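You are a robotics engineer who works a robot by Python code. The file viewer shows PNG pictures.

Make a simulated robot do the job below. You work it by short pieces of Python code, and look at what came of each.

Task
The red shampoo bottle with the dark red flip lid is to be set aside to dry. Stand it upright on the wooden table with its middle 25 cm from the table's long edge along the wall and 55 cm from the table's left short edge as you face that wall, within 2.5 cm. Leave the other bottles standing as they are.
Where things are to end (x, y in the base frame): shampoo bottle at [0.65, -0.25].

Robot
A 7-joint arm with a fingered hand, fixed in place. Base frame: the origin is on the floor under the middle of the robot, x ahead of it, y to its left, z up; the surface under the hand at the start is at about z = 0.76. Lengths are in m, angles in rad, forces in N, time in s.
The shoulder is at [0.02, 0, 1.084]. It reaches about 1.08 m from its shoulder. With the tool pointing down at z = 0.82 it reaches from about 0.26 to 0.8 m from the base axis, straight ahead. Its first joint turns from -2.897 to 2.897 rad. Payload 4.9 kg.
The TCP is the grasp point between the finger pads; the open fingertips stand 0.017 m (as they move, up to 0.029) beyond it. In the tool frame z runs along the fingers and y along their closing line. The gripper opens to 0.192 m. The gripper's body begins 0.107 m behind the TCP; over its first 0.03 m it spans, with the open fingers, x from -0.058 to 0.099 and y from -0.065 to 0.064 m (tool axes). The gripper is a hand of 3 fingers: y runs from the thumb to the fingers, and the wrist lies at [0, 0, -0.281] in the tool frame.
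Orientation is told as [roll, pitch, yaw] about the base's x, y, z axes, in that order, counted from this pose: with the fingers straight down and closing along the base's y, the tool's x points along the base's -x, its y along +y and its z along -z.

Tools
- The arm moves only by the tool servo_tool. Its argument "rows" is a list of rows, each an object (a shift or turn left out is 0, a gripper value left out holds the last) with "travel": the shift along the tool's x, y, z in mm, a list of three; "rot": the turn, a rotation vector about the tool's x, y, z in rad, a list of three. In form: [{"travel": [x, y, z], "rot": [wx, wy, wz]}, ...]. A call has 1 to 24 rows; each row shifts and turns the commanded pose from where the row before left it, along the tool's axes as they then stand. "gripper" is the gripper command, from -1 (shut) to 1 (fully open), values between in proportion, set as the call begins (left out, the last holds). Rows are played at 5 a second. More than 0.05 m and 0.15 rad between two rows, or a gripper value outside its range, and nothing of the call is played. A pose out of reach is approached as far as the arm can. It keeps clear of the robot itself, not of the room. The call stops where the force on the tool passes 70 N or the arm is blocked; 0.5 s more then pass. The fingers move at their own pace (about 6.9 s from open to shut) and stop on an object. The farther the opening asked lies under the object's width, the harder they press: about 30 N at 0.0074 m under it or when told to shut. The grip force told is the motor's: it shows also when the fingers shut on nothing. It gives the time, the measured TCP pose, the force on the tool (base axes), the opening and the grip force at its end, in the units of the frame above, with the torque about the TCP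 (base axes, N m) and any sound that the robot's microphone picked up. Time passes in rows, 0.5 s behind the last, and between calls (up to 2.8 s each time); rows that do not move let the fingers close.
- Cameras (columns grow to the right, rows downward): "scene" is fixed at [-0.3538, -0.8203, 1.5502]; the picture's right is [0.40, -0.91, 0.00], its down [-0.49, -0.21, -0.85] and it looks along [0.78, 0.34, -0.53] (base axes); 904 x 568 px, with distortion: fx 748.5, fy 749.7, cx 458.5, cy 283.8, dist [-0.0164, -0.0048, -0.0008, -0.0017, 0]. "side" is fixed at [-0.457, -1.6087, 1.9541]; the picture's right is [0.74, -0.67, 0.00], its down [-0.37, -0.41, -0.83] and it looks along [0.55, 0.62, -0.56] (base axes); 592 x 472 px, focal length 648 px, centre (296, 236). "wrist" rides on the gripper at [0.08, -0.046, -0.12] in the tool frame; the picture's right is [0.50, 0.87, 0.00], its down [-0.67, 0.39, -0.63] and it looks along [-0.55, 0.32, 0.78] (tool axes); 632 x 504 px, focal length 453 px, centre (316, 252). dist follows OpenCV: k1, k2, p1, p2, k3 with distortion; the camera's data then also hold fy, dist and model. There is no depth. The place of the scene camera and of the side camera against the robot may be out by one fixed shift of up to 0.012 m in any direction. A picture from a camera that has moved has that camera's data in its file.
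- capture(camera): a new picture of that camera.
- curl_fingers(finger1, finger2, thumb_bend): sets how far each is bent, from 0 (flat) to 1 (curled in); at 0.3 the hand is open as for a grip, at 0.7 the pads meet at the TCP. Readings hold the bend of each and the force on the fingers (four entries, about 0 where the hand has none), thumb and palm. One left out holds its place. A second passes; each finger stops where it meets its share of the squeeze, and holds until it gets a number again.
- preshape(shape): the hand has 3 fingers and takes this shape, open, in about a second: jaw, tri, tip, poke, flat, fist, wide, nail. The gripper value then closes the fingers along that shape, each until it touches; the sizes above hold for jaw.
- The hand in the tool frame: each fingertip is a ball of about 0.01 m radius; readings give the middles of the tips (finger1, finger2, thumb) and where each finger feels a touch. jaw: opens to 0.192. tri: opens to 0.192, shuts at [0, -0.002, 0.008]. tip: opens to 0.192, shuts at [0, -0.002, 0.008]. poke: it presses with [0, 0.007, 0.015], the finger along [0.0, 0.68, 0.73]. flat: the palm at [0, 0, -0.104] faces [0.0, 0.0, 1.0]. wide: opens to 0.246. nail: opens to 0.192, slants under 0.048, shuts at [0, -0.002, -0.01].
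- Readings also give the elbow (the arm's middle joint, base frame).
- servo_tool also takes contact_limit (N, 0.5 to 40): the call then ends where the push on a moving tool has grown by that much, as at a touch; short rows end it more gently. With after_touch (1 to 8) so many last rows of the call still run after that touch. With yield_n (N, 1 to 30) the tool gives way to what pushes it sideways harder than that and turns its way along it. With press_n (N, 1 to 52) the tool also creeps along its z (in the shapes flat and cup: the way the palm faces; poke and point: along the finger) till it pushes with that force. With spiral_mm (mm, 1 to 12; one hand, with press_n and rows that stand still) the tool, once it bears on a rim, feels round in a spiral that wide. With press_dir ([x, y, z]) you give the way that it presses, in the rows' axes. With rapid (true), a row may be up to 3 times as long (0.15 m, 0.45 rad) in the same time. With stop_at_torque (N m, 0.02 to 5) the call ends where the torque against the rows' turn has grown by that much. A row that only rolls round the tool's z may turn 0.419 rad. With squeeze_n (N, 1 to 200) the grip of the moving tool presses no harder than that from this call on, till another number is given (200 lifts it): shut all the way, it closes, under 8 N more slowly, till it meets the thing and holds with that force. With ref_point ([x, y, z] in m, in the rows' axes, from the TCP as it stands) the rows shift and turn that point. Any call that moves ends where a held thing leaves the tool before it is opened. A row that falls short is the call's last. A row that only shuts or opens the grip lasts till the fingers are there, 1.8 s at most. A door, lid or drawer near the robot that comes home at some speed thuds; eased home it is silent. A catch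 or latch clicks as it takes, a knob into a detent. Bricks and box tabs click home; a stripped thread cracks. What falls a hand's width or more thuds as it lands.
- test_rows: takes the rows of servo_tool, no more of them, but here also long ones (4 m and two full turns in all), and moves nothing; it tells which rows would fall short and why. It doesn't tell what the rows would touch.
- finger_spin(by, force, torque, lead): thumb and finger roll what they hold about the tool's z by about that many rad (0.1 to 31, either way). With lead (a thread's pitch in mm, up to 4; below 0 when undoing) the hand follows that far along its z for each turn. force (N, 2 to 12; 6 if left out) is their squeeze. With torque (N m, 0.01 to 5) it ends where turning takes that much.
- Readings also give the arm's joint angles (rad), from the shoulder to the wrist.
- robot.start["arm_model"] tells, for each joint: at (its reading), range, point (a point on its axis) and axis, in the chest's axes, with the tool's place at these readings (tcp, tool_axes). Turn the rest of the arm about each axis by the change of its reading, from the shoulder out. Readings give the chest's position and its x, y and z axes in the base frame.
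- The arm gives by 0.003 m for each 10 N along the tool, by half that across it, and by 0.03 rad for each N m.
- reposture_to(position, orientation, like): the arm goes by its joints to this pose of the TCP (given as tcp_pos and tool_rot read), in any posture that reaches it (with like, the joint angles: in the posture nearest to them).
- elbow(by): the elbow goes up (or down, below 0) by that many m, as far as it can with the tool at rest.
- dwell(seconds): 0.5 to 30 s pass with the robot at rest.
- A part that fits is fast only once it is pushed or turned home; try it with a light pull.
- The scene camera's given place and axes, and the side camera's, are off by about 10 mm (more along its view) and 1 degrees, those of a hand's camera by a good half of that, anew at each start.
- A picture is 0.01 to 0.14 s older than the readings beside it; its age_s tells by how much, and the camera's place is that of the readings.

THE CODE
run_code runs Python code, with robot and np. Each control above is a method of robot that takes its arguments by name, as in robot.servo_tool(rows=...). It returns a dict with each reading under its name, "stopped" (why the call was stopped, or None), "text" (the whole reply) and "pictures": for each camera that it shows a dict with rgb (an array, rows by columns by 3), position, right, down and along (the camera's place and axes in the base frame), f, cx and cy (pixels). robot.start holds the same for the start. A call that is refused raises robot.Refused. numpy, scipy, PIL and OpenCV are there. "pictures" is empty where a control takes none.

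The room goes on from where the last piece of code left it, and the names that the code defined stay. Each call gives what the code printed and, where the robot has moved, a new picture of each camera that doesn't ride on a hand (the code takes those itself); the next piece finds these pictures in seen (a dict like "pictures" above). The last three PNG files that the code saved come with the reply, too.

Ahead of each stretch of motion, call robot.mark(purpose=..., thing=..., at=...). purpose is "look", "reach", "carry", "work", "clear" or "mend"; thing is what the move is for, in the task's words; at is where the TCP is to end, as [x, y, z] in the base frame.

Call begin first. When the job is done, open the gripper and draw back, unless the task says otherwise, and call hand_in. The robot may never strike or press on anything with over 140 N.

Request:
begin()

```text
The code runs in /workdir/runs/start0.
time: 0.0
tcp_pos: [0.5818, -0.2491, 0.9896]
tool_rot: [0.001, 0.001, 0.0]
contact_force: [0.1, -0.4, 0.4]
torque: [0.0, -0.01, 0.01]
gripper_width: 0.1922
grip_force: 0.2
shape: jaw
bend: [0.3, 0.3, 0.3]
finger forces: [0.1, 0.1, 0.0, 0.1, 0.0, 0.0]
fingertips: [[0.0913, 0.0534, 0.0084], [-0.0914, 0.0527, 0.0079], [0.0002, -0.1065, 0.0077]]
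joint angles: [0.305, 0.398, 0.18, 1.347, 0.0, 1.215, -1.876]
elbow: [0.216, -0.0613, 1.3785]
chest position: [-0.0005, -0.0006, 1.0841]
chest axes: [[1.0, -0.0002, -0.0001], [0.0002, 1.0, 0.0], [0.0001, 0.0, 1.0]]
at 0 s; pictures: scene, side
```

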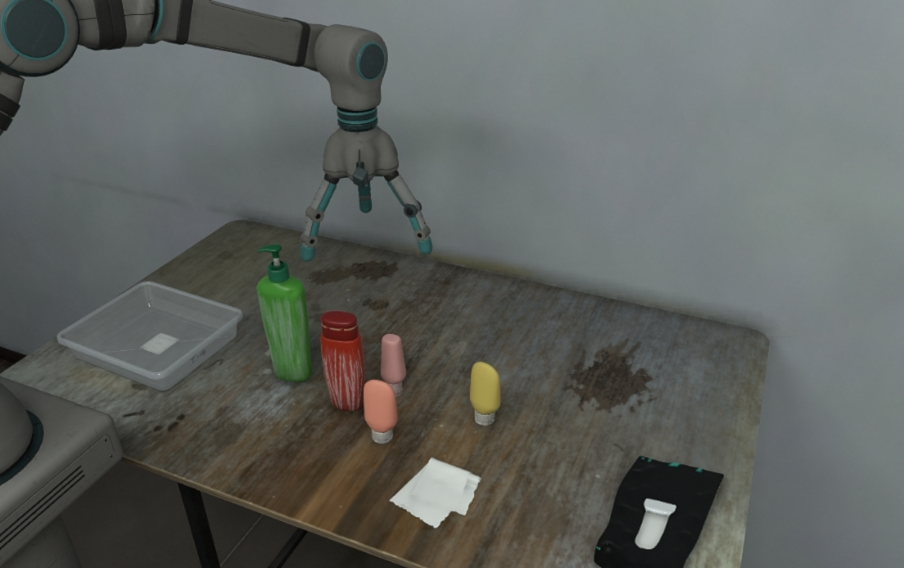

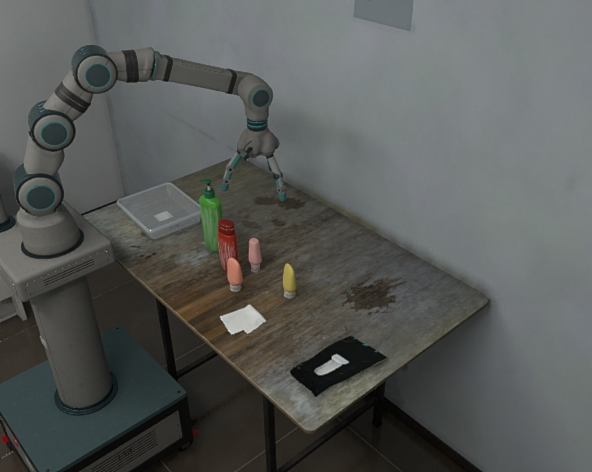

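```python
from PIL import Image
import cv2
print(robot.start.keys())
print(robot.start["arm_model"])
P={}
for c in ["scene","side","wrist"]:
    r=robot.capture(camera=c)
    P[c]=r["pictures"][c]
    print(c,{k:v for k,v in P[c].items() if k!="rgb"})
def crop(p,box,s,name):
    im=Image.fromarray(p["rgb"]).crop(box)
    im=im.resize((im.width*s,im.height*s),Image.BICUBIC); im.save(name)
crop(P["scene"],(240,220,520,460),4,"a.png")
crop(P["side"],(180,160,320,310),6,"b.png")
crop(P["wrist"],(0,0,632,504),2,"c.png")
```

```text
dict_keys(['stopped', 'text', 'time', 'tcp_pos', 'tool_rot', 'contact_force', 'torque', 'gripper_width', 'grip_force', 'shape', 'bend', 'finger forces', 'fingertips', 'joint angles', 'elbow', 'chest position', 'chest axes', 'pictures', 'arm_model'])
{'at': [0.30631, 0.39828, 0.18012, 1.34827, 0.0, 1.2151, -1.87675], 'range': [[-2.86234, 2.86234], [-1.46608, 2.05949], [-0.45379, 1.65806], [0.03491, 2.56563], [-2.86234, 2.86234], [-2.00713, 2.00713], [-3.00197, 3.00197]], 'point': [[0.0199, 0.0, -0.1732], [0.0199, 0.0, 0.0002], [0.0868, -0.0212, 0.167], [0.2127, -0.061, 0.2968], [0.3463, -0.1032, 0.287], [0.5818, -0.2492, 0.1872], [0.5818, -0.2492, 0.1172]], 'axis': [[0.0001, 0.0, -1.0], [0.3015, 0.9535, 0.0], [0.3015, 0.9535, 0.0], [0.3015, 0.9535, 0.0], [0.8938, -0.2826, -0.3482], [0.3015, 0.9535, 0.0], [0.0001, 0.0, -1.0]], 'slides': [False, False, False, False, False, False, False], 'tcp': [0.5818, -0.2492, -0.0939], 'tool_axes': [[-1.0, 0.0002, -0.0001], [0.0002, 1.0, 0.0], [0.0001, 0.0, -1.0]]}
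scene {'position': array([-0.3538, -0.8203,  1.5502]), 'right': array([ 0.4042, -0.9147,  0.    ]), 'down': array([-0.4853, -0.2145, -0.8476]), 'along': array([ 0.7753,  0.3426, -0.5306]), 'f': 748.5, 'cx': 458.5, 'cy': 283.8, 'fy': 749.7, 'dist': array([-0.0164, -0.0048, -0.0008, -0.0017,  0.    ]), 'model': 'radial', 'age_s': 0.085}
side {'position': array([-0.457 , -1.6087,  1.9541]), 'right': array([ 0.7441, -0.668 ,  0.    ]), 'down': array([-0.3724, -0.4149, -0.8302]), 'along': array([ 0.5546,  0.6178, -0.5575]), 'f': 648.4, 'cx': 296.0, 'cy': 236.0, 'age_s': 0.086}
wrist {'position': array([ 0.5019, -0.2946,  1.1084]), 'right': array([-4.991e-01,  8.665e-01, -2.000e-04]), 'down': array([0.6721, 0.3873, 0.6311]), 'along': array([ 0.5469,  0.3148, -0.7757]), 'f': 453.0, 'cx': 316.0, 'cy': 252.0, 'age_s': 0.05}
at 0 s; pictures: a.png, b.png, c.png
```

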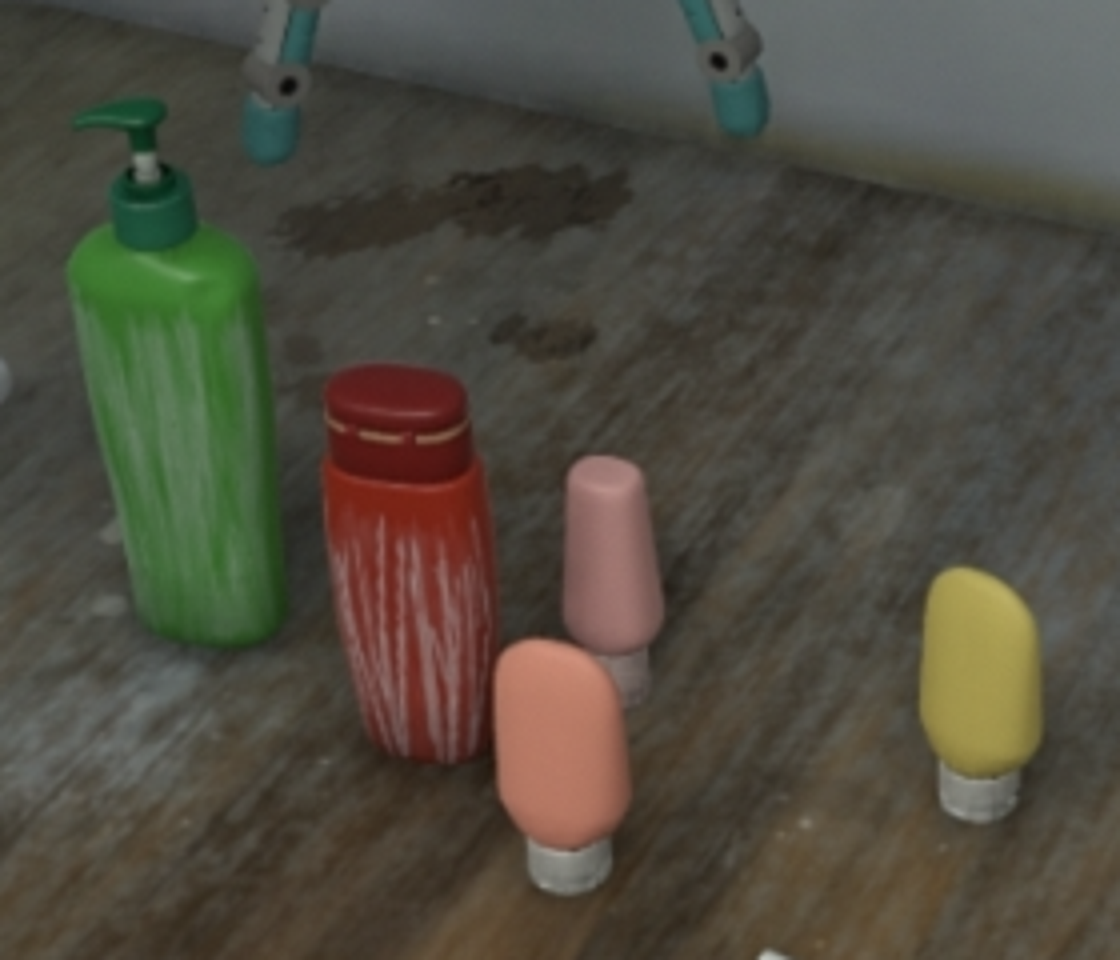

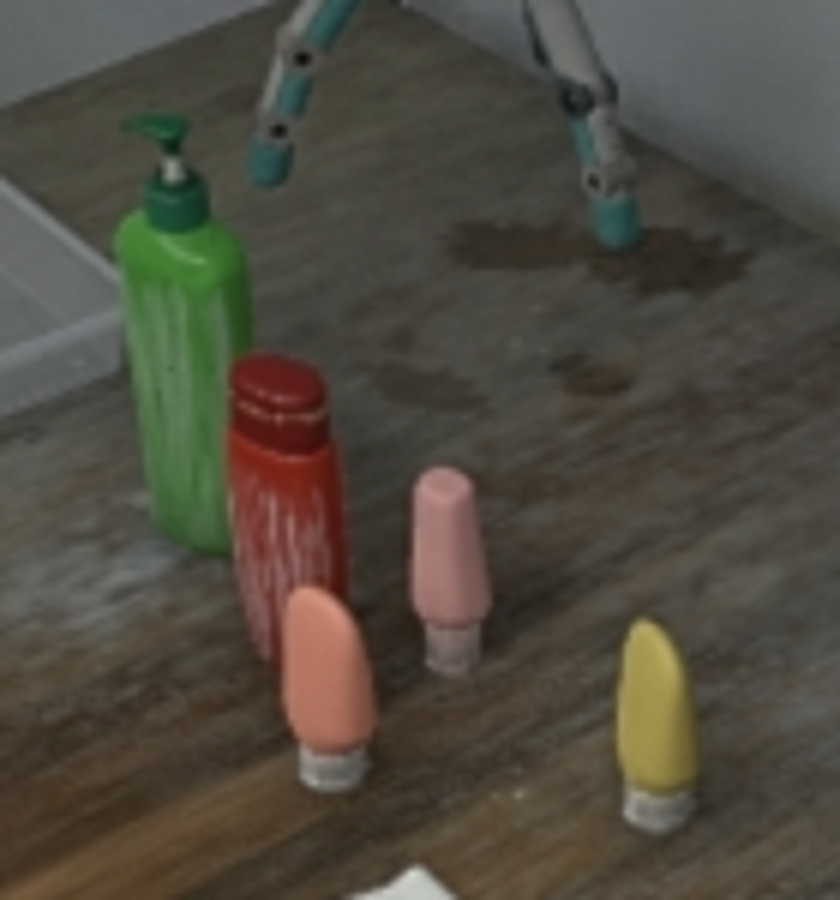

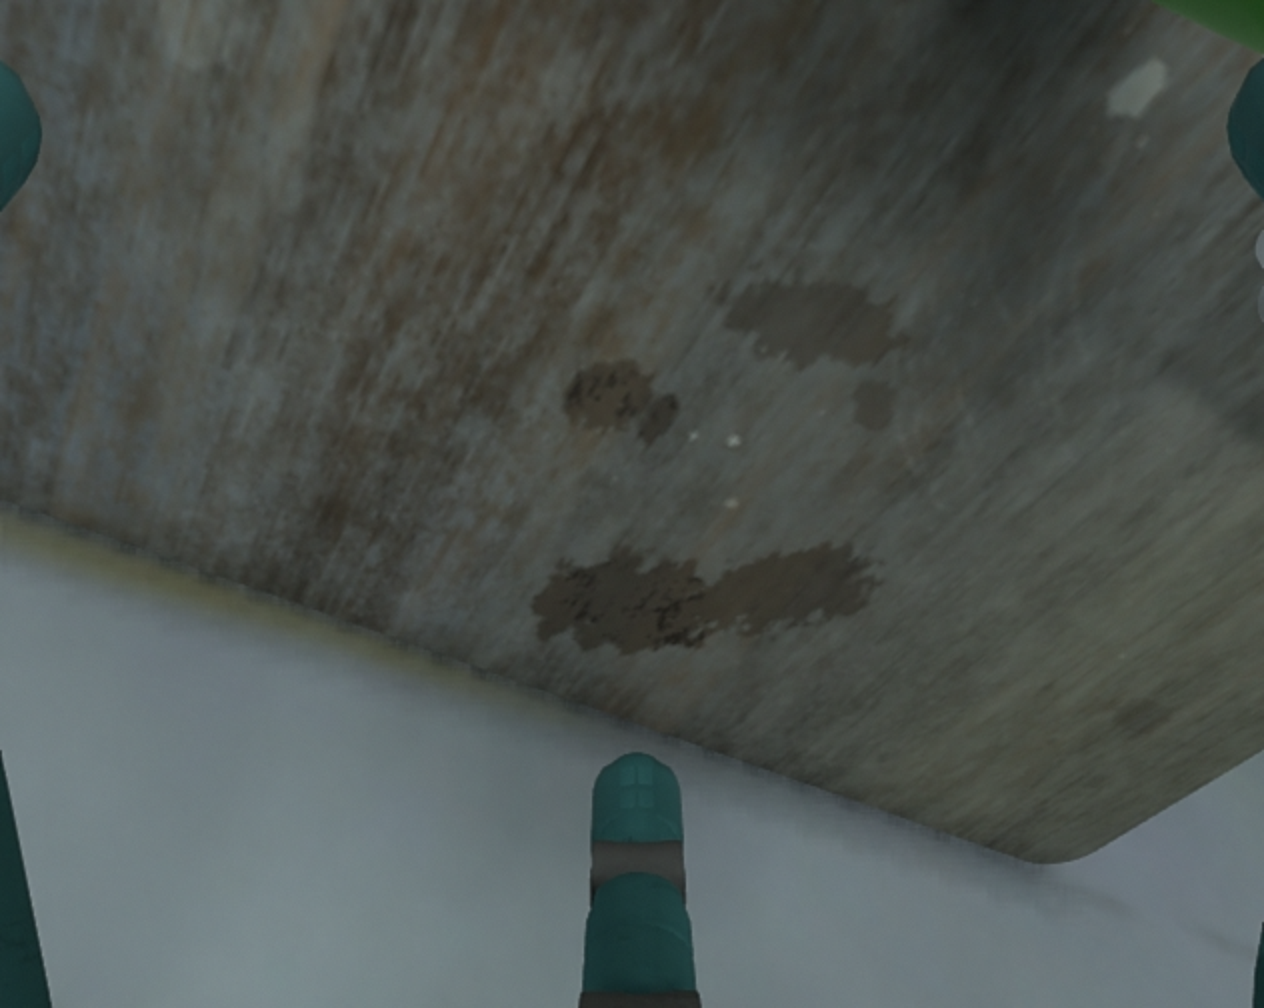

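```python
def ray(p,u,v):
    if 'dist' in p:
        K=np.array([[p['f'],0,p['cx']],[0,p['fy'],p['cy']],[0,0,1]])
        x,y=cv2.undistortPoints(np.array([[[u,v]]],float),K,np.array(p['dist']))[0,0]
    else:
        x,y=(u-p['cx'])/p['f'],(v-p['cy'])/p['f']
    d=x*p['right']+y*p['down']+p['along']
    return np.array(p['position']),d/np.linalg.norm(d)
def proj(p,X):
    X=np.atleast_2d(X)-p['position']
    c=np.stack([X@p['right'],X@p['down'],X@p['along']],1)
    K=np.array([[p['f'],0,p['cx']],[0,p.get('fy',p['f']),p['cy']],[0,0,1]])
    return cv2.projectPoints(c,np.zeros(3),np.zeros(3),K,np.array(p.get('dist',np.zeros(5))))[0][:,0]
def onz(p,u,v,z):
    o,d=ray(p,u,v); return o+d*(z-o[2])/d[2]
def tri(*obs):
    A=np.zeros((3,3));b=np.zeros(3);R=[]
    for p,u,v in obs:
        o,d=ray(p,u,v);M=np.eye(3)-np.outer(d,d);A+=M;b+=M@o;R.append((o,M))
    X=np.linalg.solve(A,b)
    return X.round(4),[round(np.linalg.norm(M@(X-o)),4) for o,M in R]
S,D,W=P['scene'],P['side'],P['wrist']
a=lambda u,v:(S,240+u/4-.5,220+v/4-.5)
b=lambda u,v:(D,180+u/6-.5,160+v/6-.5)
w=lambda u,v:(W,u/2-.5,v/2-.5)
print('red top',tri(a(396,392),b(278,377)))
print('pink top',tri(a(605,474),b(444,484)))
print('green top',tri(a(145,108),b(170,125)))
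print('orange top',tri(a(550,645),b(312,592)))
print('orange base',tri(a(570,875),b(333,775)))
print('yellow base',tri(a(980,803),b(658,815)))
print('pink base',tri(a(617,690),b(453,660)))
print('f1',tri(a(270,140),b(268,167)),'thumb',tri(a(742,110),b(617,228)))
print('stain',tri(a(560,338),b(600,378)),tri(a(560,338),b(600,378),w(605,395)),onz(*w(605,395),.76))
print('speck',tri(a(434,320),w(733,441)),onz(*w(733,441),.76),onz(*a(434,320),.76))
print('speck',tri(a(805,822),b(519,793)))
print('redbase front',onz(*a(430,762),.76))
for uv in [(0,495),(500,672),(1000,850),(1100,850),(1264,748)]: print('wrist edge',onz(*w(*uv),.76))
for uv in [(240,220),(500,273),(765,335),(742,560),(130,460),(400,565),(60,340),(200,238)]: print('scene edge',onz(S,*uv,.76))
tcp=np.array(robot.start['tcp_pos']);R0=np.diag([-1,1,-1.])
T=tcp+np.array(robot.start['fingertips'])@R0.T
print(T); print(proj(S,T),proj(D,T),proj(W,T))
crop(S,(0,0,904,568),2,'a.png');crop(D,(0,0,592,472),3,'b.png')
```

```text
red top (array([ 0.4865, -0.2351,  0.8755]), [np.float64(0.0159), np.float64(0.0159)])
pink top (array([ 0.5384, -0.3003,  0.8194]), [np.float64(0.016), np.float64(0.016)])
green top (array([ 0.5338, -0.0884,  0.946 ]), [np.float64(0.0133), np.float64(0.0133)])
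orange top (array([ 0.4226, -0.3401,  0.8282]), [np.float64(0.0164), np.float64(0.0164)])
orange base (array([ 0.4218, -0.3441,  0.7146]), [np.float64(0.019), np.float64(0.019)])
yellow base (array([ 0.5209, -0.4811,  0.7192]), [np.float64(0.0176), np.float64(0.0176)])
pink base (array([ 0.5336, -0.3043,  0.7096]), [np.float64(0.0179), np.float64(0.0179)])
f1 (array([ 0.5684, -0.1248,  0.9218]), [np.float64(0.0142), np.float64(0.0142)]) thumb (array([ 0.6516, -0.3107,  0.9347]), [np.float64(0.0129), np.float64(0.0129)])
stain (array([ 0.7864, -0.1327,  0.6948]), [np.float64(0.0182), np.float64(0.0182)]) (array([ 0.7178, -0.1885,  0.7473]), [np.float64(0.0182), np.float64(0.028), np.float64(0.011)]) [ 0.6984042  -0.19608793  0.76      ]
speck (array([ 0.7079, -0.1125,  0.7257]), [np.float64(0.0035), np.float64(0.0035)]) [ 0.69061819 -0.13189733  0.76      ] [ 0.66280621 -0.13856691  0.76      ]
speck (array([ 0.4825, -0.4196,  0.7176]), [np.float64(0.0172), np.float64(0.0172)])
redbase front [ 0.38937377 -0.30078734  0.76      ]
wrist edge [ 0.89734449 -0.42588662  0.76      ]
wrist edge [ 0.89506196 -0.15774914  0.76      ]
wrist edge [0.8927204  0.23456446 0.76      ]
wrist edge [0.85686235 0.29676871 0.76      ]
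wrist edge [0.71990924 0.2925093  0.76      ]
scene edge [0.85020037 0.26173585 0.76      ]
scene edge [ 0.87284806 -0.37068288  0.76      ]
scene edge [ 0.86507806 -0.88561231  0.76      ]
scene edge [ 0.34690183 -0.90101454  0.76      ]
scene edge [ 0.16854251 -0.06934295  0.76      ]
scene edge [ 0.16812239 -0.51022963  0.76      ]
scene edge [0.34120787 0.26240635 0.76      ]
scene edge [0.74405824 0.28805089 0.76      ]
[[ 0.4905 -0.1957  0.9812]
 [ 0.6732 -0.1964  0.9817]
 [ 0.5816 -0.3556  0.9819]]
[[311.32216641 244.42577285]
 [369.67602907 197.8239685 ]
 [428.84315603 238.3158063 ]] [[216.20418016 192.10092936]
 [263.46485143 172.61495329]
 [273.98365898 201.88147248]] [[651.11601773  70.04242219]
 [315.22726483 400.78535024]
 [-26.43478767  67.51426376]]
at 0 s; pictures: a.png, b.png
```

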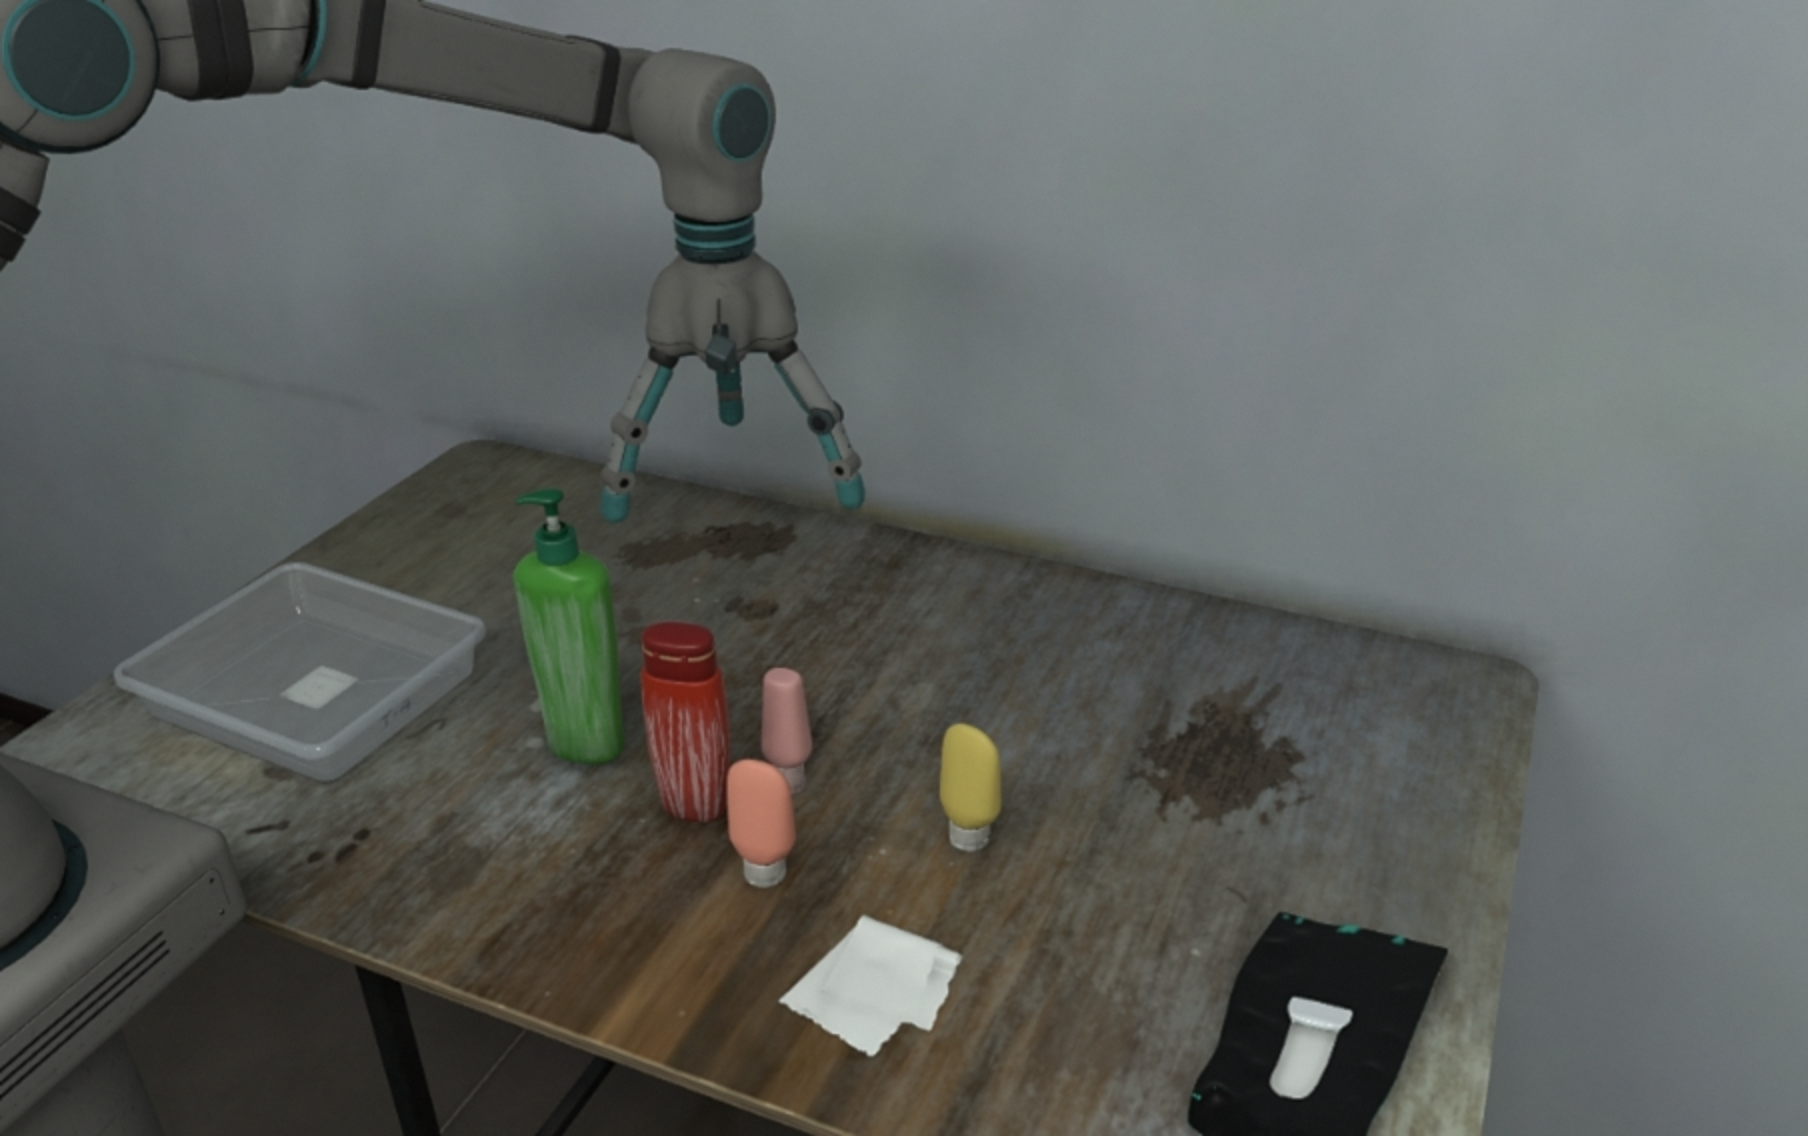

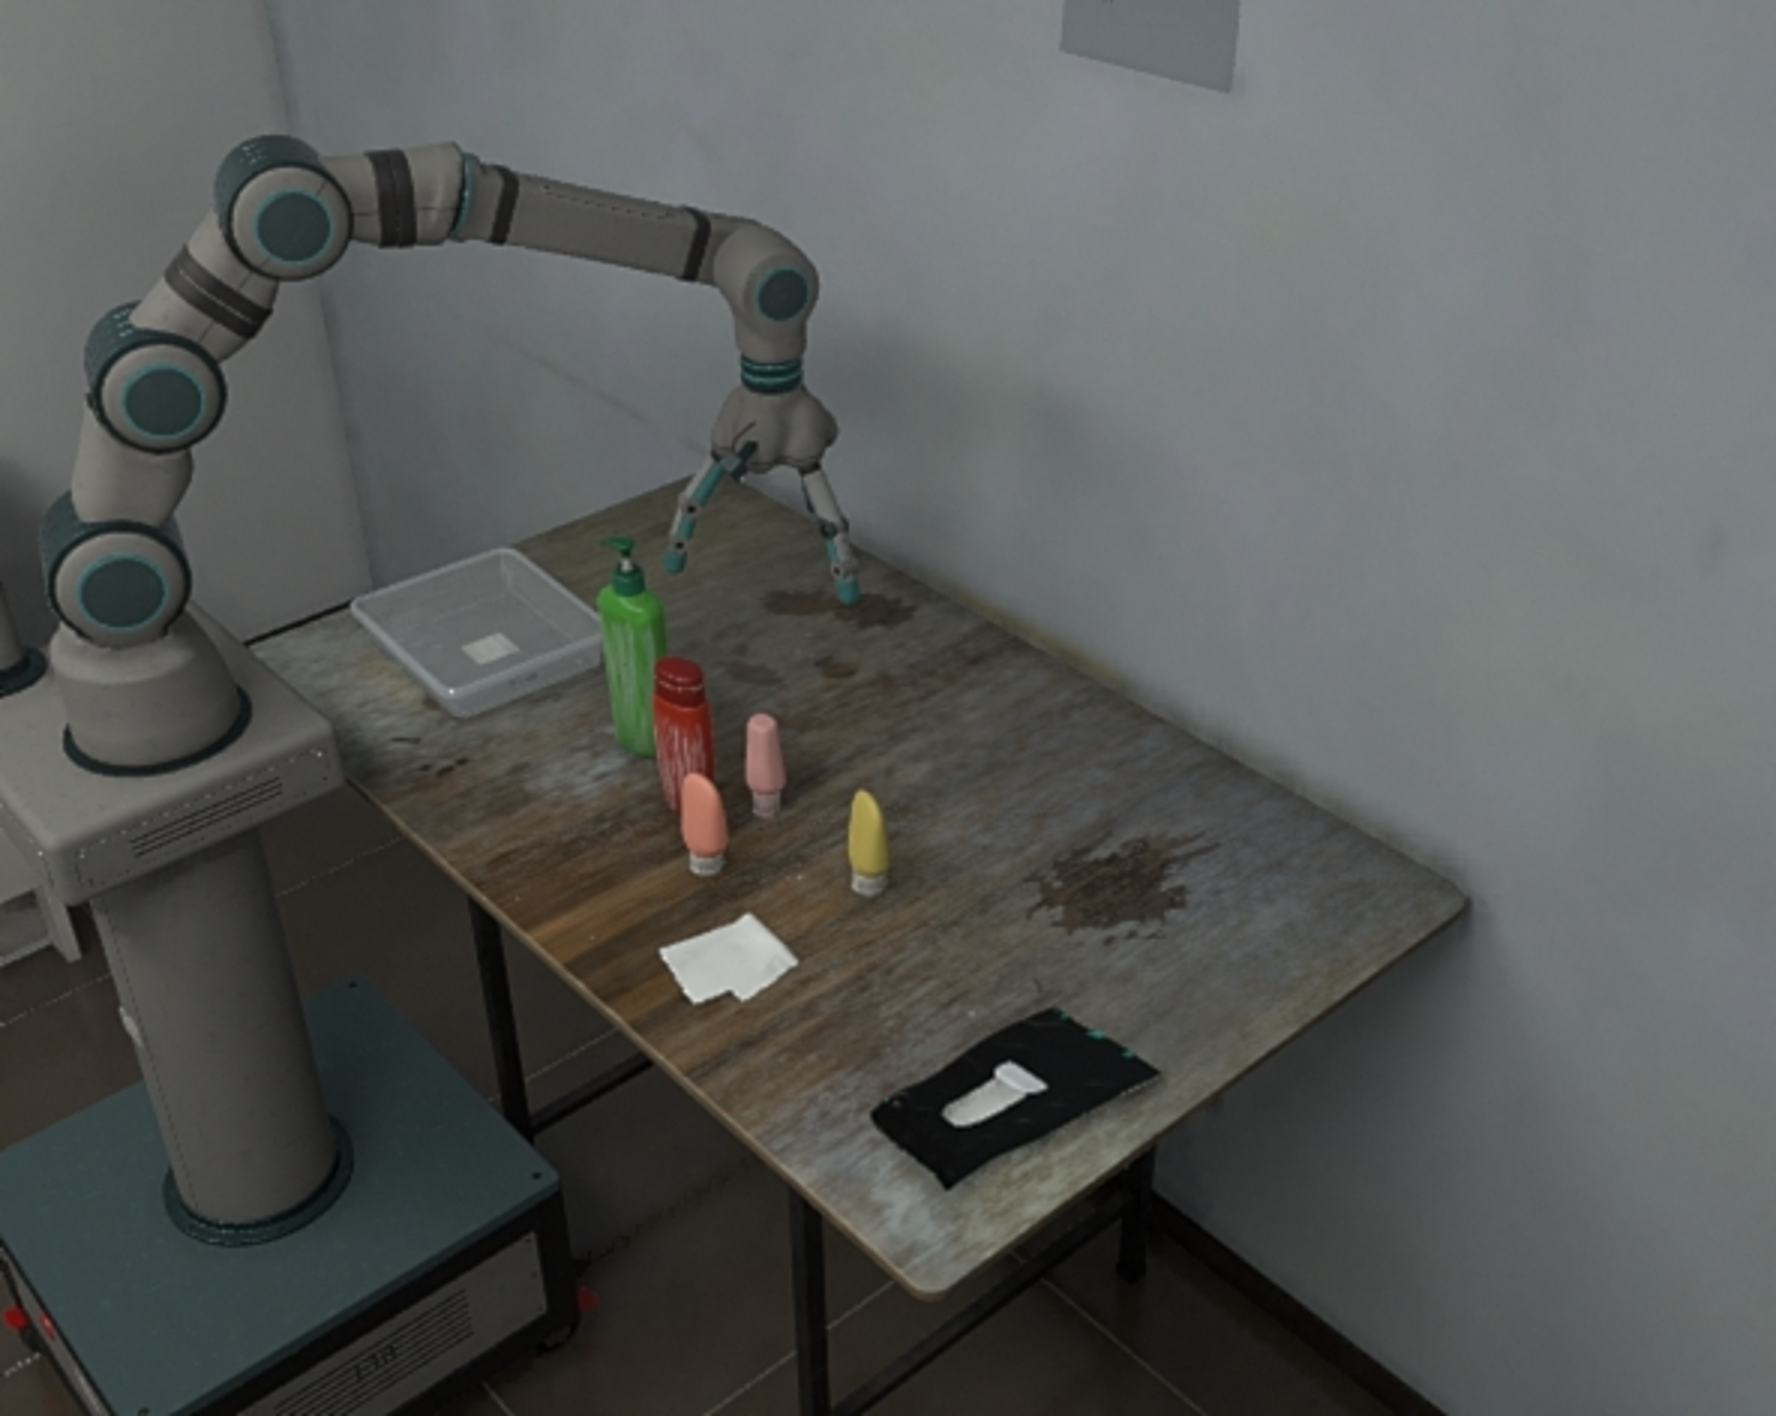

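```python
from scipy.optimize import least_squares
from scipy.spatial.transform import Rotation as Rot
# averaged pictures, for less grain
def avg(c,n=6):
    L=[robot.capture(camera=c)["pictures"][c] for i in range(n)]
    p=dict(L[0]);p['rgb']=np.mean([l['rgb'] for l in L],0).astype(np.uint8);return p
S,D,W=avg('scene'),avg('side'),avg('wrist')
A=lambda u,v:('S',240+u/4-.5,220+v/4-.5)
B=lambda u,v:('D',180+u/6-.5,160+v/6-.5)
Wf=lambda u,v:('W',u/2-.5,v/2-.5)
S2=lambda u,v:('S',u/2-.5,v/2-.5)
D3=lambda u,v:('D',u/3-.5,v/3-.5)
ax=np.array([0.3015,0.9535,0])
pts=[ # kind, data, obs
('fix',T[0],[A(270,139),B(268,167)]),
('fix',T[2],[A(742,110),B(617,228)]),
('fix',T[1],[S2(731,412),Wf(637,797)]),
('line',([0.0199,0,1.0843],ax),[D3(122,592)]),
('line',([0.0868,-0.0212,1.2511],ax),[D3(162,402)]),
('line',([0.2127,-0.061,1.3809],ax),[D3(293,227),S2(70,55)]),
('line',([0.5818,-0.2492,1.2713],ax),[D3(783,294),S2(742,122)]),
('line',([0.5818,-0.2492,1.17],[0,0,1]),[D3(771,370),S2(715,232)]),
('tab',None,[A(434,320),Wf(733,441)]),
('tab',None,[A(430,280),Wf(731,503)]),
('tab',None,[A(472,321),Wf(693,436)]),
('tab',None,[A(560,338),B(600,378),Wf(605,395)]),
('tab',None,[A(805,822),B(519,793)]),
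('tab',None,[S2(864,916),D3(750,914)]),
('tab',None,[S2(781,1000),D3(660,951)]),
('tab',None,[S2(872,1053),D3(695,1003)]),
('tab',None,[S2(961,958),D3(797,961)]),
('tab',None,[S2(1196,952),D3(972,1013)]),
('tab',None,[S2(682,1013),D3(593,937)]),
('tab',None,[S2(1447,948),D3(1159,1073)]),
('free',None,[A(396,392),B(278,377)]),
('free',None,[A(605,474),B(444,484)]),
('free',None,[A(146,165),B(174,172)]),
('free',None,[S2(327,667),D3(499,634)]),
('free',None,[S2(313,709),D3(480,664)]),
]
C0={'S':S,'D':D,'W':W}
def adj(p,x):
    q=dict(p);R=Rot.from_rotvec(x[3:6]).as_matrix()
    q['position']=p['position']+x[:3]
    for k in('right','down','along'):q[k]=R@p[k]
    return q
def solve(pts):
    x0=list(np.zeros(18))+[.76]
    for k,d,o in pts:
        if k=='line':x0+=[-0.05 if d[1][2]==0 else 0]
        if k=='tab':x0+=list(onz(C0[o[0][0]],*o[0][1:],.76)[:2])
        if k=='free':x0+=list(onz(C0[o[0][0]],*o[0][1:],.85))
    def f(x,out=False):
        C={c:adj(C0[c],x[6*i:6*i+6]) for i,c in enumerate('SDW')}
        r=list(x[:18]/np.array(([.012]*3+[.014]*3)*2+[.004]*3+[.007]*3))+[(x[18]-.76)/.004]
        j=19;XX=[]
        for k,d,o in pts:
            if k=='fix':X=d
            if k=='line':X=np.array(d[0])+x[j]*np.array(d[1]);j+=1
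            if k=='tab':X=np.r_[x[j:j+2],x[18]];j+=2
            if k=='free':X=x[j:j+3];j+=3
            e=[]
            for c,u,v in o:e+=list(proj(C[c],X)[0]-[u,v])
            r+=list(np.array(e)/.7);XX.append((k,np.round(X,4),np.round(e,1)))
        return (C,XX) if out else np.array(r)
    s=least_squares(f,np.array(x0),loss='soft_l1',f_scale=2)
    C,XX=f(s.x,True)
    print(s.x[:18].reshape(3,6).round(4),s.x[18])
    for q in XX:print(*q)
    return C
C=solve(pts)
Sc,Dc,Wc=C['S'],C['D'],C['W']
g=lambda o:(C[o[0]],o[1],o[2])
for n,o in [('orange base',[A(570,875),B(333,775)]),('yellow base',[A(980,803),B(658,815)]),('pink base',[A(617,690),B(453,660)]),('green top',[A(145,104),B(170,120)]),('orange top',[A(550,645),B(312,592)])]:
    print(n,tri(*map(g,o)))
print('redbase front',onz(*g(A(430,762)),.76))
for uv in [(0,495),(500,672),(1000,850),(1100,850),(1264,748)]: print('wrist edge',onz(*g(Wf(*uv)),.76))
for uv in [(500,273),(742,560),(130,460),(400,565),(60,340),(200,238)]: print('scene edge',onz(Sc,*uv,.76))
crop(S,(300,295,400,425),9,"a.png");crop(D,(200,205,260,285),14,"b.png")
```

```text
[[ 0.0023  0.0063  0.006   0.0053 -0.0029 -0.0128]
 [-0.002   0.0023  0.0047 -0.0014  0.0131  0.0075]
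 [ 0.0014 -0.0018  0.0011  0.0046  0.0015  0.0018]] 0.7611871396766566
fix [ 0.4905 -0.1957  0.9812] [ 0.1 -0.   0.3  0.1]
fix [ 0.5816 -0.3556  0.9819] [-0.2 -0.1 -0.2 -0.4]
fix [ 0.6732 -0.1964  0.9817] [-0.1  1.  -0.2 -0. ]
line [ 0.002  -0.0566  1.0843] [ 0.1 -0. ]
line [ 0.0701 -0.074   1.2511] [ 0.2 -0.1]
line [ 0.1967 -0.1115  1.3809] [ 0.1  0.4 -0.1 -0.1]
line [ 0.5701 -0.2862  1.2713] [-0.3  0.1  0.2 -0.6]
line [ 0.5818 -0.2492  1.1819] [ 0.  -0.4 -0.4  0.2]
tab [ 0.6913 -0.1315  0.7612] [ 0.1 -0.1  0.1 -0. ]
tab [ 0.7229 -0.1113  0.7612] [ 0.3 -0.2  0.2 -0.1]
tab [ 0.6982 -0.1493  0.7612] [ 0.3 -0.2  0.2 -0.1]
tab [ 0.6994 -0.1959  0.7612] [-0.3  0.3 -0.2  0.6 -0.1  0.2]
tab [ 0.4361 -0.4452  0.7612] [ 0.2 -0.  -0.3 -0.2]
tab [ 0.3669 -0.4607  0.7612] [-0.3  0.1  0.7  0.3]
tab [ 0.2723 -0.4423  0.7612] [ 0.2  0.1 -0.3 -0.4]
tab [ 0.255  -0.5193  0.7612] [ 0.2  0.1 -0.3 -0.6]
tab [ 0.3566 -0.5417  0.7612] [-0.2 -0.1  0.3  0.5]
tab [ 0.4276 -0.6951  0.7612] [ 0.4 -0.3 -0.8 -0. ]
tab [ 0.236  -0.3852  0.7612] [ 0.2 -0.1 -0.5  0. ]
tab [ 0.4989 -0.8596  0.7612] [-0.6  0.4  1.3  0.2]
free [ 0.4241 -0.2864  0.9281] [-0.  -0.2 -0.   0.4]
free [ 0.4793 -0.3417  0.869 ] [-0. -0. -0.  0.]
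free [ 0.4561 -0.1615  0.9796] [ 0.1  0.3 -0.  -0.6]
free [0.4448 0.1047 0.7773] [-0.  -0.  -0.   0.1]
free [0.4117 0.0969 0.7555] [ 0.   0.1  0.  -0.1]
orange base (array([ 0.379 , -0.3725,  0.7578]), [np.float64(0.0009), np.float64(0.0009)])
yellow base (array([ 0.4772, -0.5015,  0.7574]), [np.float64(0.0008), np.float64(0.0008)])
pink base (array([ 0.4794, -0.3409,  0.7599]), [np.float64(0.0001), np.float64(0.0001)])
green top (array([ 0.4525, -0.1682,  1.0108]), [np.float64(0.0006), np.float64(0.0006)])
orange top (array([ 0.3745, -0.3743,  0.8728]), [np.float64(0.0002), np.float64(0.0002)])
redbase front [ 0.41090837 -0.29278974  0.76      ]
wrist edge [ 0.89832115 -0.42530793  0.76      ]
wrist edge [ 0.89695943 -0.15676675  0.76      ]
wrist edge [0.8959543  0.23962691 0.76      ]
wrist edge [0.86002738 0.30288658 0.76      ]
wrist edge [0.72188937 0.29864387 0.76      ]
scene edge [ 0.90168623 -0.36937506  0.76      ]
scene edge [ 0.35705643 -0.90032184  0.76      ]
scene edge [ 0.19047973 -0.05471087  0.76      ]
scene edge [ 0.18271647 -0.50290997  0.76      ]
scene edge [0.37204411 0.28274516 0.76      ]
scene edge [0.78409552 0.30539488 0.76      ]
at 0 s; pictures: a.png, b.png
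```

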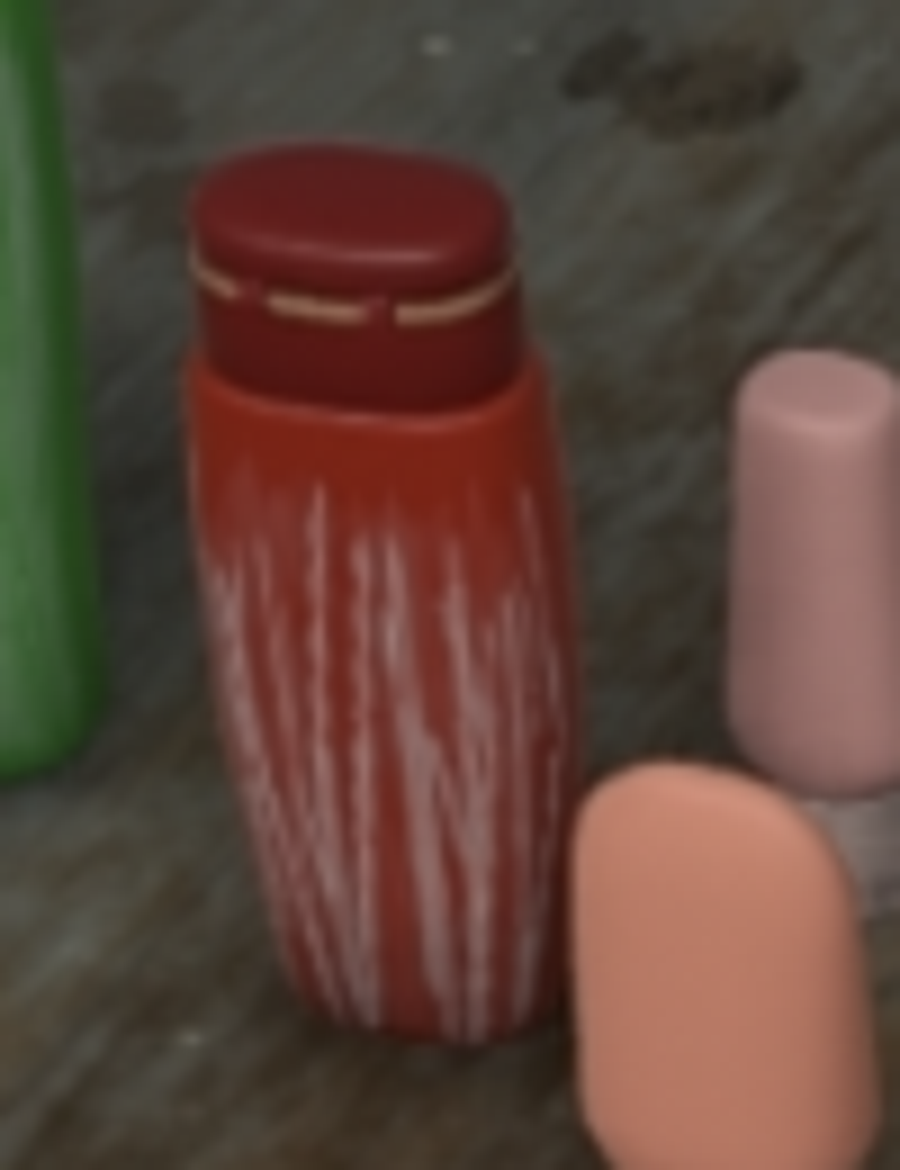

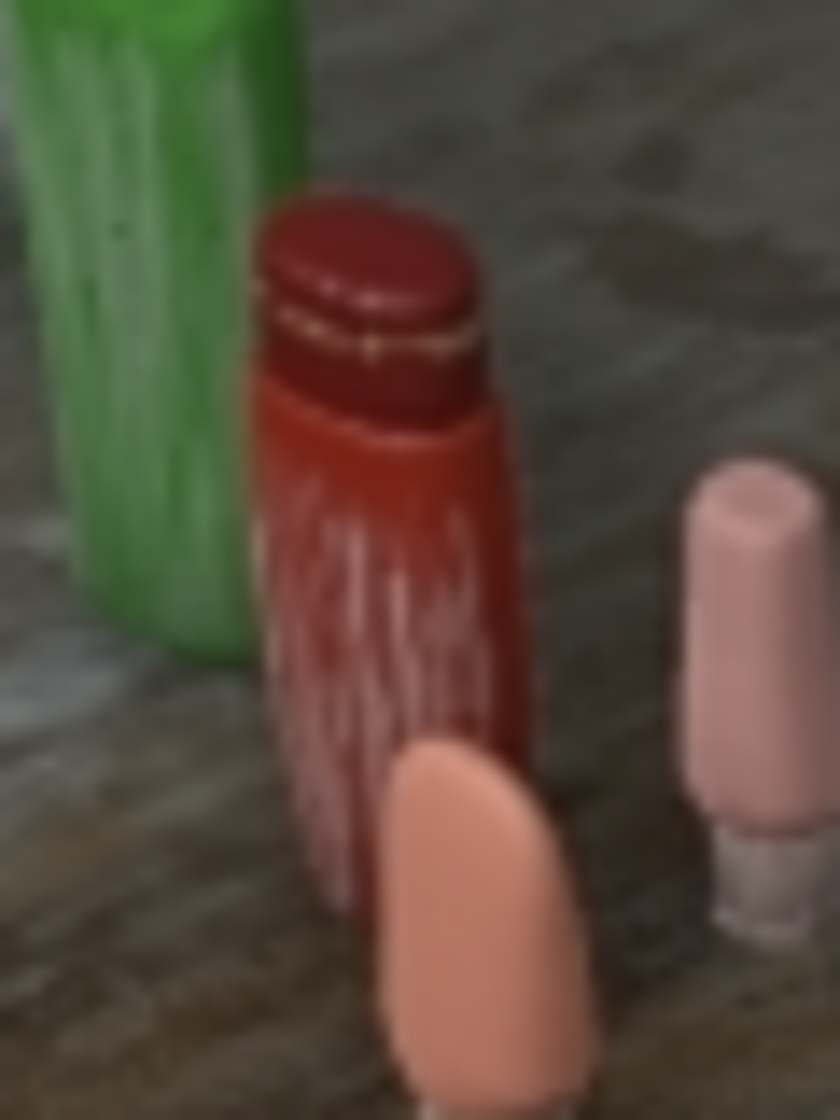

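```python
sa=lambda u,v:(Sc,300+u/9-.5,295+v/9-.5)
sb=lambda u,v:(Dc,200+u/14-.5,205+v/14-.5)
band=[sa(195,262),sa(212,280),sa(235,291),sa(275,302),sa(320,311),sa(360,316),sa(405,317),sa(450,312),sa(490,295),sa(513,270),sb(260,287),sb(285,315),sb(330,335),sb(400,345),sb(445,343),sb(475,325)]
sh=[sa(192,362),sa(230,392),sa(300,412),sa(400,424),sa(460,420),sa(510,400),sa(538,365),sb(258,380),sb(300,410),sb(390,440),sb(460,430),sb(497,400)]
def sup(cx,cy,th,a,b,z,n=2.5,N=360):
    t=np.linspace(0,2*np.pi,N)
    x=a*np.sign(np.cos(t))*abs(np.cos(t))**(2/n);y=b*np.sign(np.sin(t))*abs(np.sin(t))**(2/n)
    return np.c_[cx+x*np.cos(th)-y*np.sin(th),cy+x*np.sin(th)+y*np.cos(th),z+0*t]
top=[sa(192,205),sa(205,175),sa(250,150),sa(320,141),sa(400,148),sa(470,165),sa(503,195),sb(257,240),sb(280,207),sb(340,192),sb(400,203),sb(450,230),sb(475,265)]
def rr(o,cx,cy,th,a,b,z,n):
    X=onz(*o,z)[:2]-[cx,cy];x=X@[np.cos(th),np.sin(th)];y=X@[-np.sin(th),np.cos(th)]
    s=(abs(x/a)**n+abs(y/b)**n)**(1/n);return np.hypot(x,y)*(1-1/s)*1000
def f(x):
    cx,cy,th,a,b,z1,z2,z3,a2,b2,n=x
    return [rr(o,cx,cy,th,a,b,z1,n) for o in band]+[rr(o,cx,cy,th,a-.001,b-.001,z3,n) for o in top]+[rr(o,cx,cy,th,a2,b2,z2,n) for o in sh]+[(a2-a-b2+b)*1000,(n-2.4)*2]
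s=least_squares(f,[.424,-.286,np.pi/2,.028,.018,.915,.895,.926,.03,.02,2.4],x_scale=[.01,.01,.3]+[.01]*7+[1])
print(s.x.round(4),np.degrees(s.x[2]),np.round(s.fun,1))
print('hinges',onz(*sa(252,295),s.x[5]),onz(*sa(380,314),s.x[5]))
cx,cy,th=s.x[:3]
for z in [.76,.80,.84,.86,.87,.88,.89,.90]:
    q=proj(Sc,[cx-.021,cy,z])[0];print(z,(q-[300,295]+.5)*9)
print('spout',tri(g(A(76,124)),g(B(124,127))))
print('green shoulder',onz(*g(A(68,275)),.94),onz(*g(A(258,285)),.94))
```

```text
[ 0.4233 -0.2868  1.6915  0.0275  0.0185  0.9205  0.9001  0.9293  0.03
  0.0207  2.2729] 96.91639219478299 [ 0.4  0.7  0.5  0.1  0.2  0.3  0.6  1.1  0.9  0.6 -0.7 -0.  -0.9 -2.7
 -0.3 -0.2  0.2 -0.  -0.6 -0.7 -0.3  0.4 -0.2 -0.5 -0.1  0.6  0.9  0.3
 -0.5  0.1 -0.2 -0.6 -0.3  0.5  0.5  0.1  0.3 -0.   0.2 -0.1 -0.6  0.4
 -0.3]
hinges [ 0.4046198  -0.27859672  0.9205309 ] [ 0.40810236 -0.30073055  0.9205309 ]
0.76 [ 373.047063   1060.82956327]
0.8 [352.9427083  884.97716502]
0.84 [332.10060024 702.5489456 ]
0.86 [321.39049447 608.75712408]
0.87 [315.96090819 561.19627645]
0.88 [310.48073865 513.18404898]
0.89 [304.94930092 464.71424118]
0.9 [299.36589838 415.78054267]
spout (array([ 0.4405, -0.1442,  1.0023]), [np.float64(0.0001), np.float64(0.0001)])
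green shoulder [ 0.42914728 -0.13777176  0.94      ] [ 0.45159513 -0.20983117  0.94      ]
at 0 s; pictures: none, as the robot has not moved
```

```python
def Rof(rpy): return Rot.from_euler('xyz',rpy).as_matrix()@R0
def rows_from(p0,Ra,poses):
    rows=[];p=np.array(p0,float);R=Ra
    for q,Q in poses:
        rows.append({"travel":[float(v) for v in R.T@(q-p)*1000],"rot":[float(v) for v in Rot.from_matrix(R.T@Q).as_rotvec()]})
        p,R=np.array(q,float),Q
    return rows
ss=lambda t:(lambda t:t*t*(3-2*t))(np.clip(t,0,1))
bot=np.array([.4235,-.2868]);yaw=np.radians(-82.5)
Rg=Rof([0,0,yaw]);pre=np.r_[bot+.0045*Rg[:2,1],.995]
p0=np.array(robot.start['tcp_pos']);N=22
poses=[]
for i in range(1,N+1):
    t=i/N;s_=ss(t**1.25)
    q=p0+(pre-p0)*s_+np.array([0,-.02,.02])*np.sin(np.pi*ss(t))
    poses.append((q,Rof([0,0,yaw*ss(t)])))
G=np.array([[.456,-.1615,z] for z in np.arange(.95,1.011,.01)]+[[.44,-.144,1.002]])
for i,(q,Q) in enumerate(poses):
    r=max(.052,.106-.096*(i+1)*.2/6.9)
    H=[]
    for an in (30,150,270):
        d=np.array([np.cos(np.radians(an)),np.sin(np.radians(an)),0])
        H+=[d*r+[0,0,.018]]+[(d*r+[0,0,-.015])*(1-k)+(d*.055+[0,0,-.11])*k for k in np.linspace(0,1,8)]
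    H.append([.085,-.05,-.12]);H=q+np.array(H)@Q.T
    print(i,q.round(3),round(r,3),round(np.linalg.norm(H[:,None]-G[None],axis=2).min()-.03,3))
rows=rows_from(p0,Rof([0,0,0]),poses)
print(robot.test_rows(rows=rows)['text'])
```

```text
0 [ 0.582 -0.25   0.99 ] 0.103 0.021
1 [ 0.581 -0.251  0.991] 0.1 0.024
2 [ 0.579 -0.253  0.993] 0.098 0.026
3 [ 0.576 -0.256  0.995] 0.095 0.028
4 [ 0.572 -0.26   0.998] 0.092 0.03
5 [ 0.566 -0.264  1.001] 0.089 0.031
6 [ 0.56  -0.268  1.004] 0.087 0.033
7 [ 0.552 -0.273  1.007] 0.084 0.034
8 [ 0.543 -0.277  1.009] 0.081 0.035
9 [ 0.534 -0.28   1.011] 0.078 0.036
10 [ 0.523 -0.283  1.012] 0.075 0.036
11 [ 0.512 -0.285  1.012] 0.073 0.036
12 [ 0.501 -0.287  1.011] 0.07 0.036
13 [ 0.489 -0.288  1.009] 0.067 0.037
14 [ 0.478 -0.288  1.007] 0.064 0.037
15 [ 0.467 -0.288  1.004] 0.061 0.038
16 [ 0.457 -0.287  1.002] 0.059 0.04
17 [ 0.447 -0.287  1.   ] 0.056 0.042
18 [ 0.439 -0.287  0.998] 0.053 0.045
19 [ 0.433 -0.286  0.996] 0.052 0.046
20 [ 0.429 -0.286  0.995] 0.052 0.047
21 [ 0.428 -0.286  0.995] 0.052 0.047
every row is in reach
fingertips at the last pose, as now bent (base frame): [[0.469, -0.189, 0.987], [0.492, -0.37, 0.987], [0.323, -0.3, 0.987]]
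at 0 s; pictures: scene, side
```

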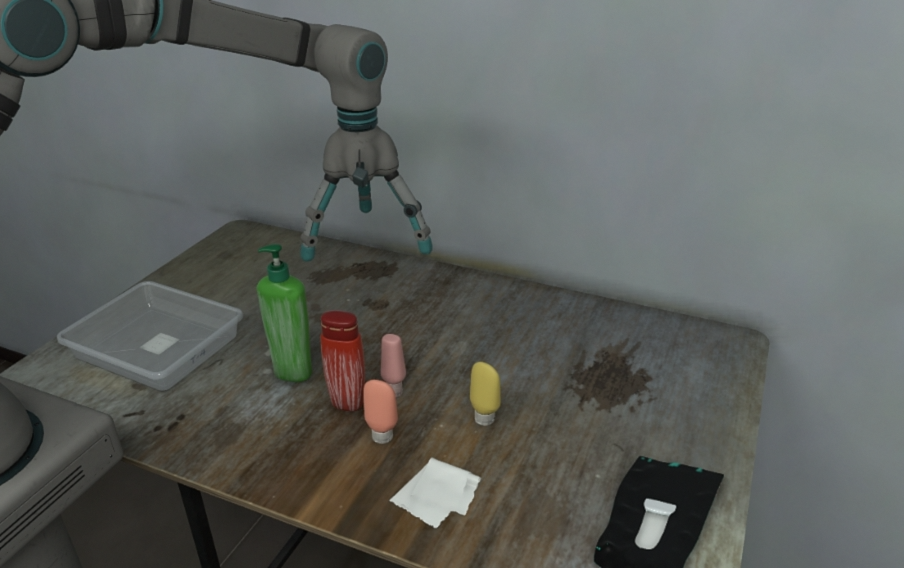

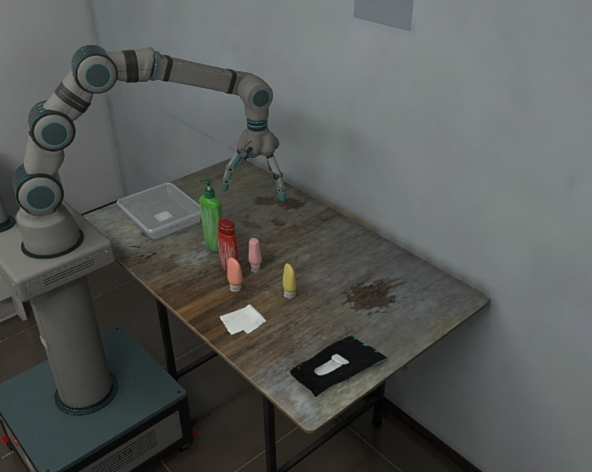

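```python
pre[2]=.982
poses=[]
for i in range(1,N+1):
    t=i/N
    q=p0+(pre-p0)*ss(t**1.25)+np.array([0,-.015,.005])*np.sin(np.pi*ss(t))
    poses.append((q,Rof([0,0,yaw*ss(t)])))
rows=rows_from(p0,Rof([0,0,0]),poses)
robot.mark(purpose="reach",thing="red shampoo bottle",at=[float(pre[0]),float(pre[1]),0.902])
r=robot.servo_tool(rows=rows,gripper=2*.086/.192-1)
print(r['text'])
W1=avg('wrist',4);print({k:v for k,v in W1.items() if k!='rgb'})
crop(W1,(0,0,632,504),2,'c.png')
S1,D1=avg('scene',4),avg('side',4)
crop(S1,(240,220,520,460),4,"a.png");crop(D1,(180,160,320,310),6,"b.png")
```

```text
time: 4.9
tcp_pos: [0.4281, -0.2855, 0.9817]
tool_rot: [-0.002, 0.0, -1.44]
contact_force: [0.5, -0.6, 0.4]
torque: [0.03, 0.01, 0.0]
gripper_width: 0.0872
grip_force: 0.1
shape: jaw
bend: [0.52, 0.52, 0.52]
finger forces: [0.1, 0.1, 0.0, 0.0, 0.0, 0.1]
fingertips: [[0.0456, 0.0256, 0.0071], [-0.0458, 0.0258, 0.0068], [-0.0004, -0.0525, 0.0075]]
joint angles: [0.475, 0.045, 0.272, 1.738, 0.0, 1.087, -0.606]
elbow: [0.1104, -0.0472, 1.4235]
joints allow a turn about the tool's z of: [3.491, -2.269]
chest position: [-0.0005, -0.0006, 1.0841]
chest axes: [[1.0, -0.0002, -0.0001], [0.0002, 1.0, 0.0], [0.0001, 0.0, 1.0]]
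{'position': array([ 0.3721, -0.2124,  1.0999]), 'right': array([ 0.7928,  0.6096, -0.0014]), 'down': array([ 0.4735, -0.6143,  0.6312]), 'along': array([ 0.384 , -0.501 , -0.7756]), 'f': 453.0, 'cx': 316.0, 'cy': 252.0, 'age_s': 0.047}
at 5 s; pictures: scene, side, c.png, a.png, b.png
```

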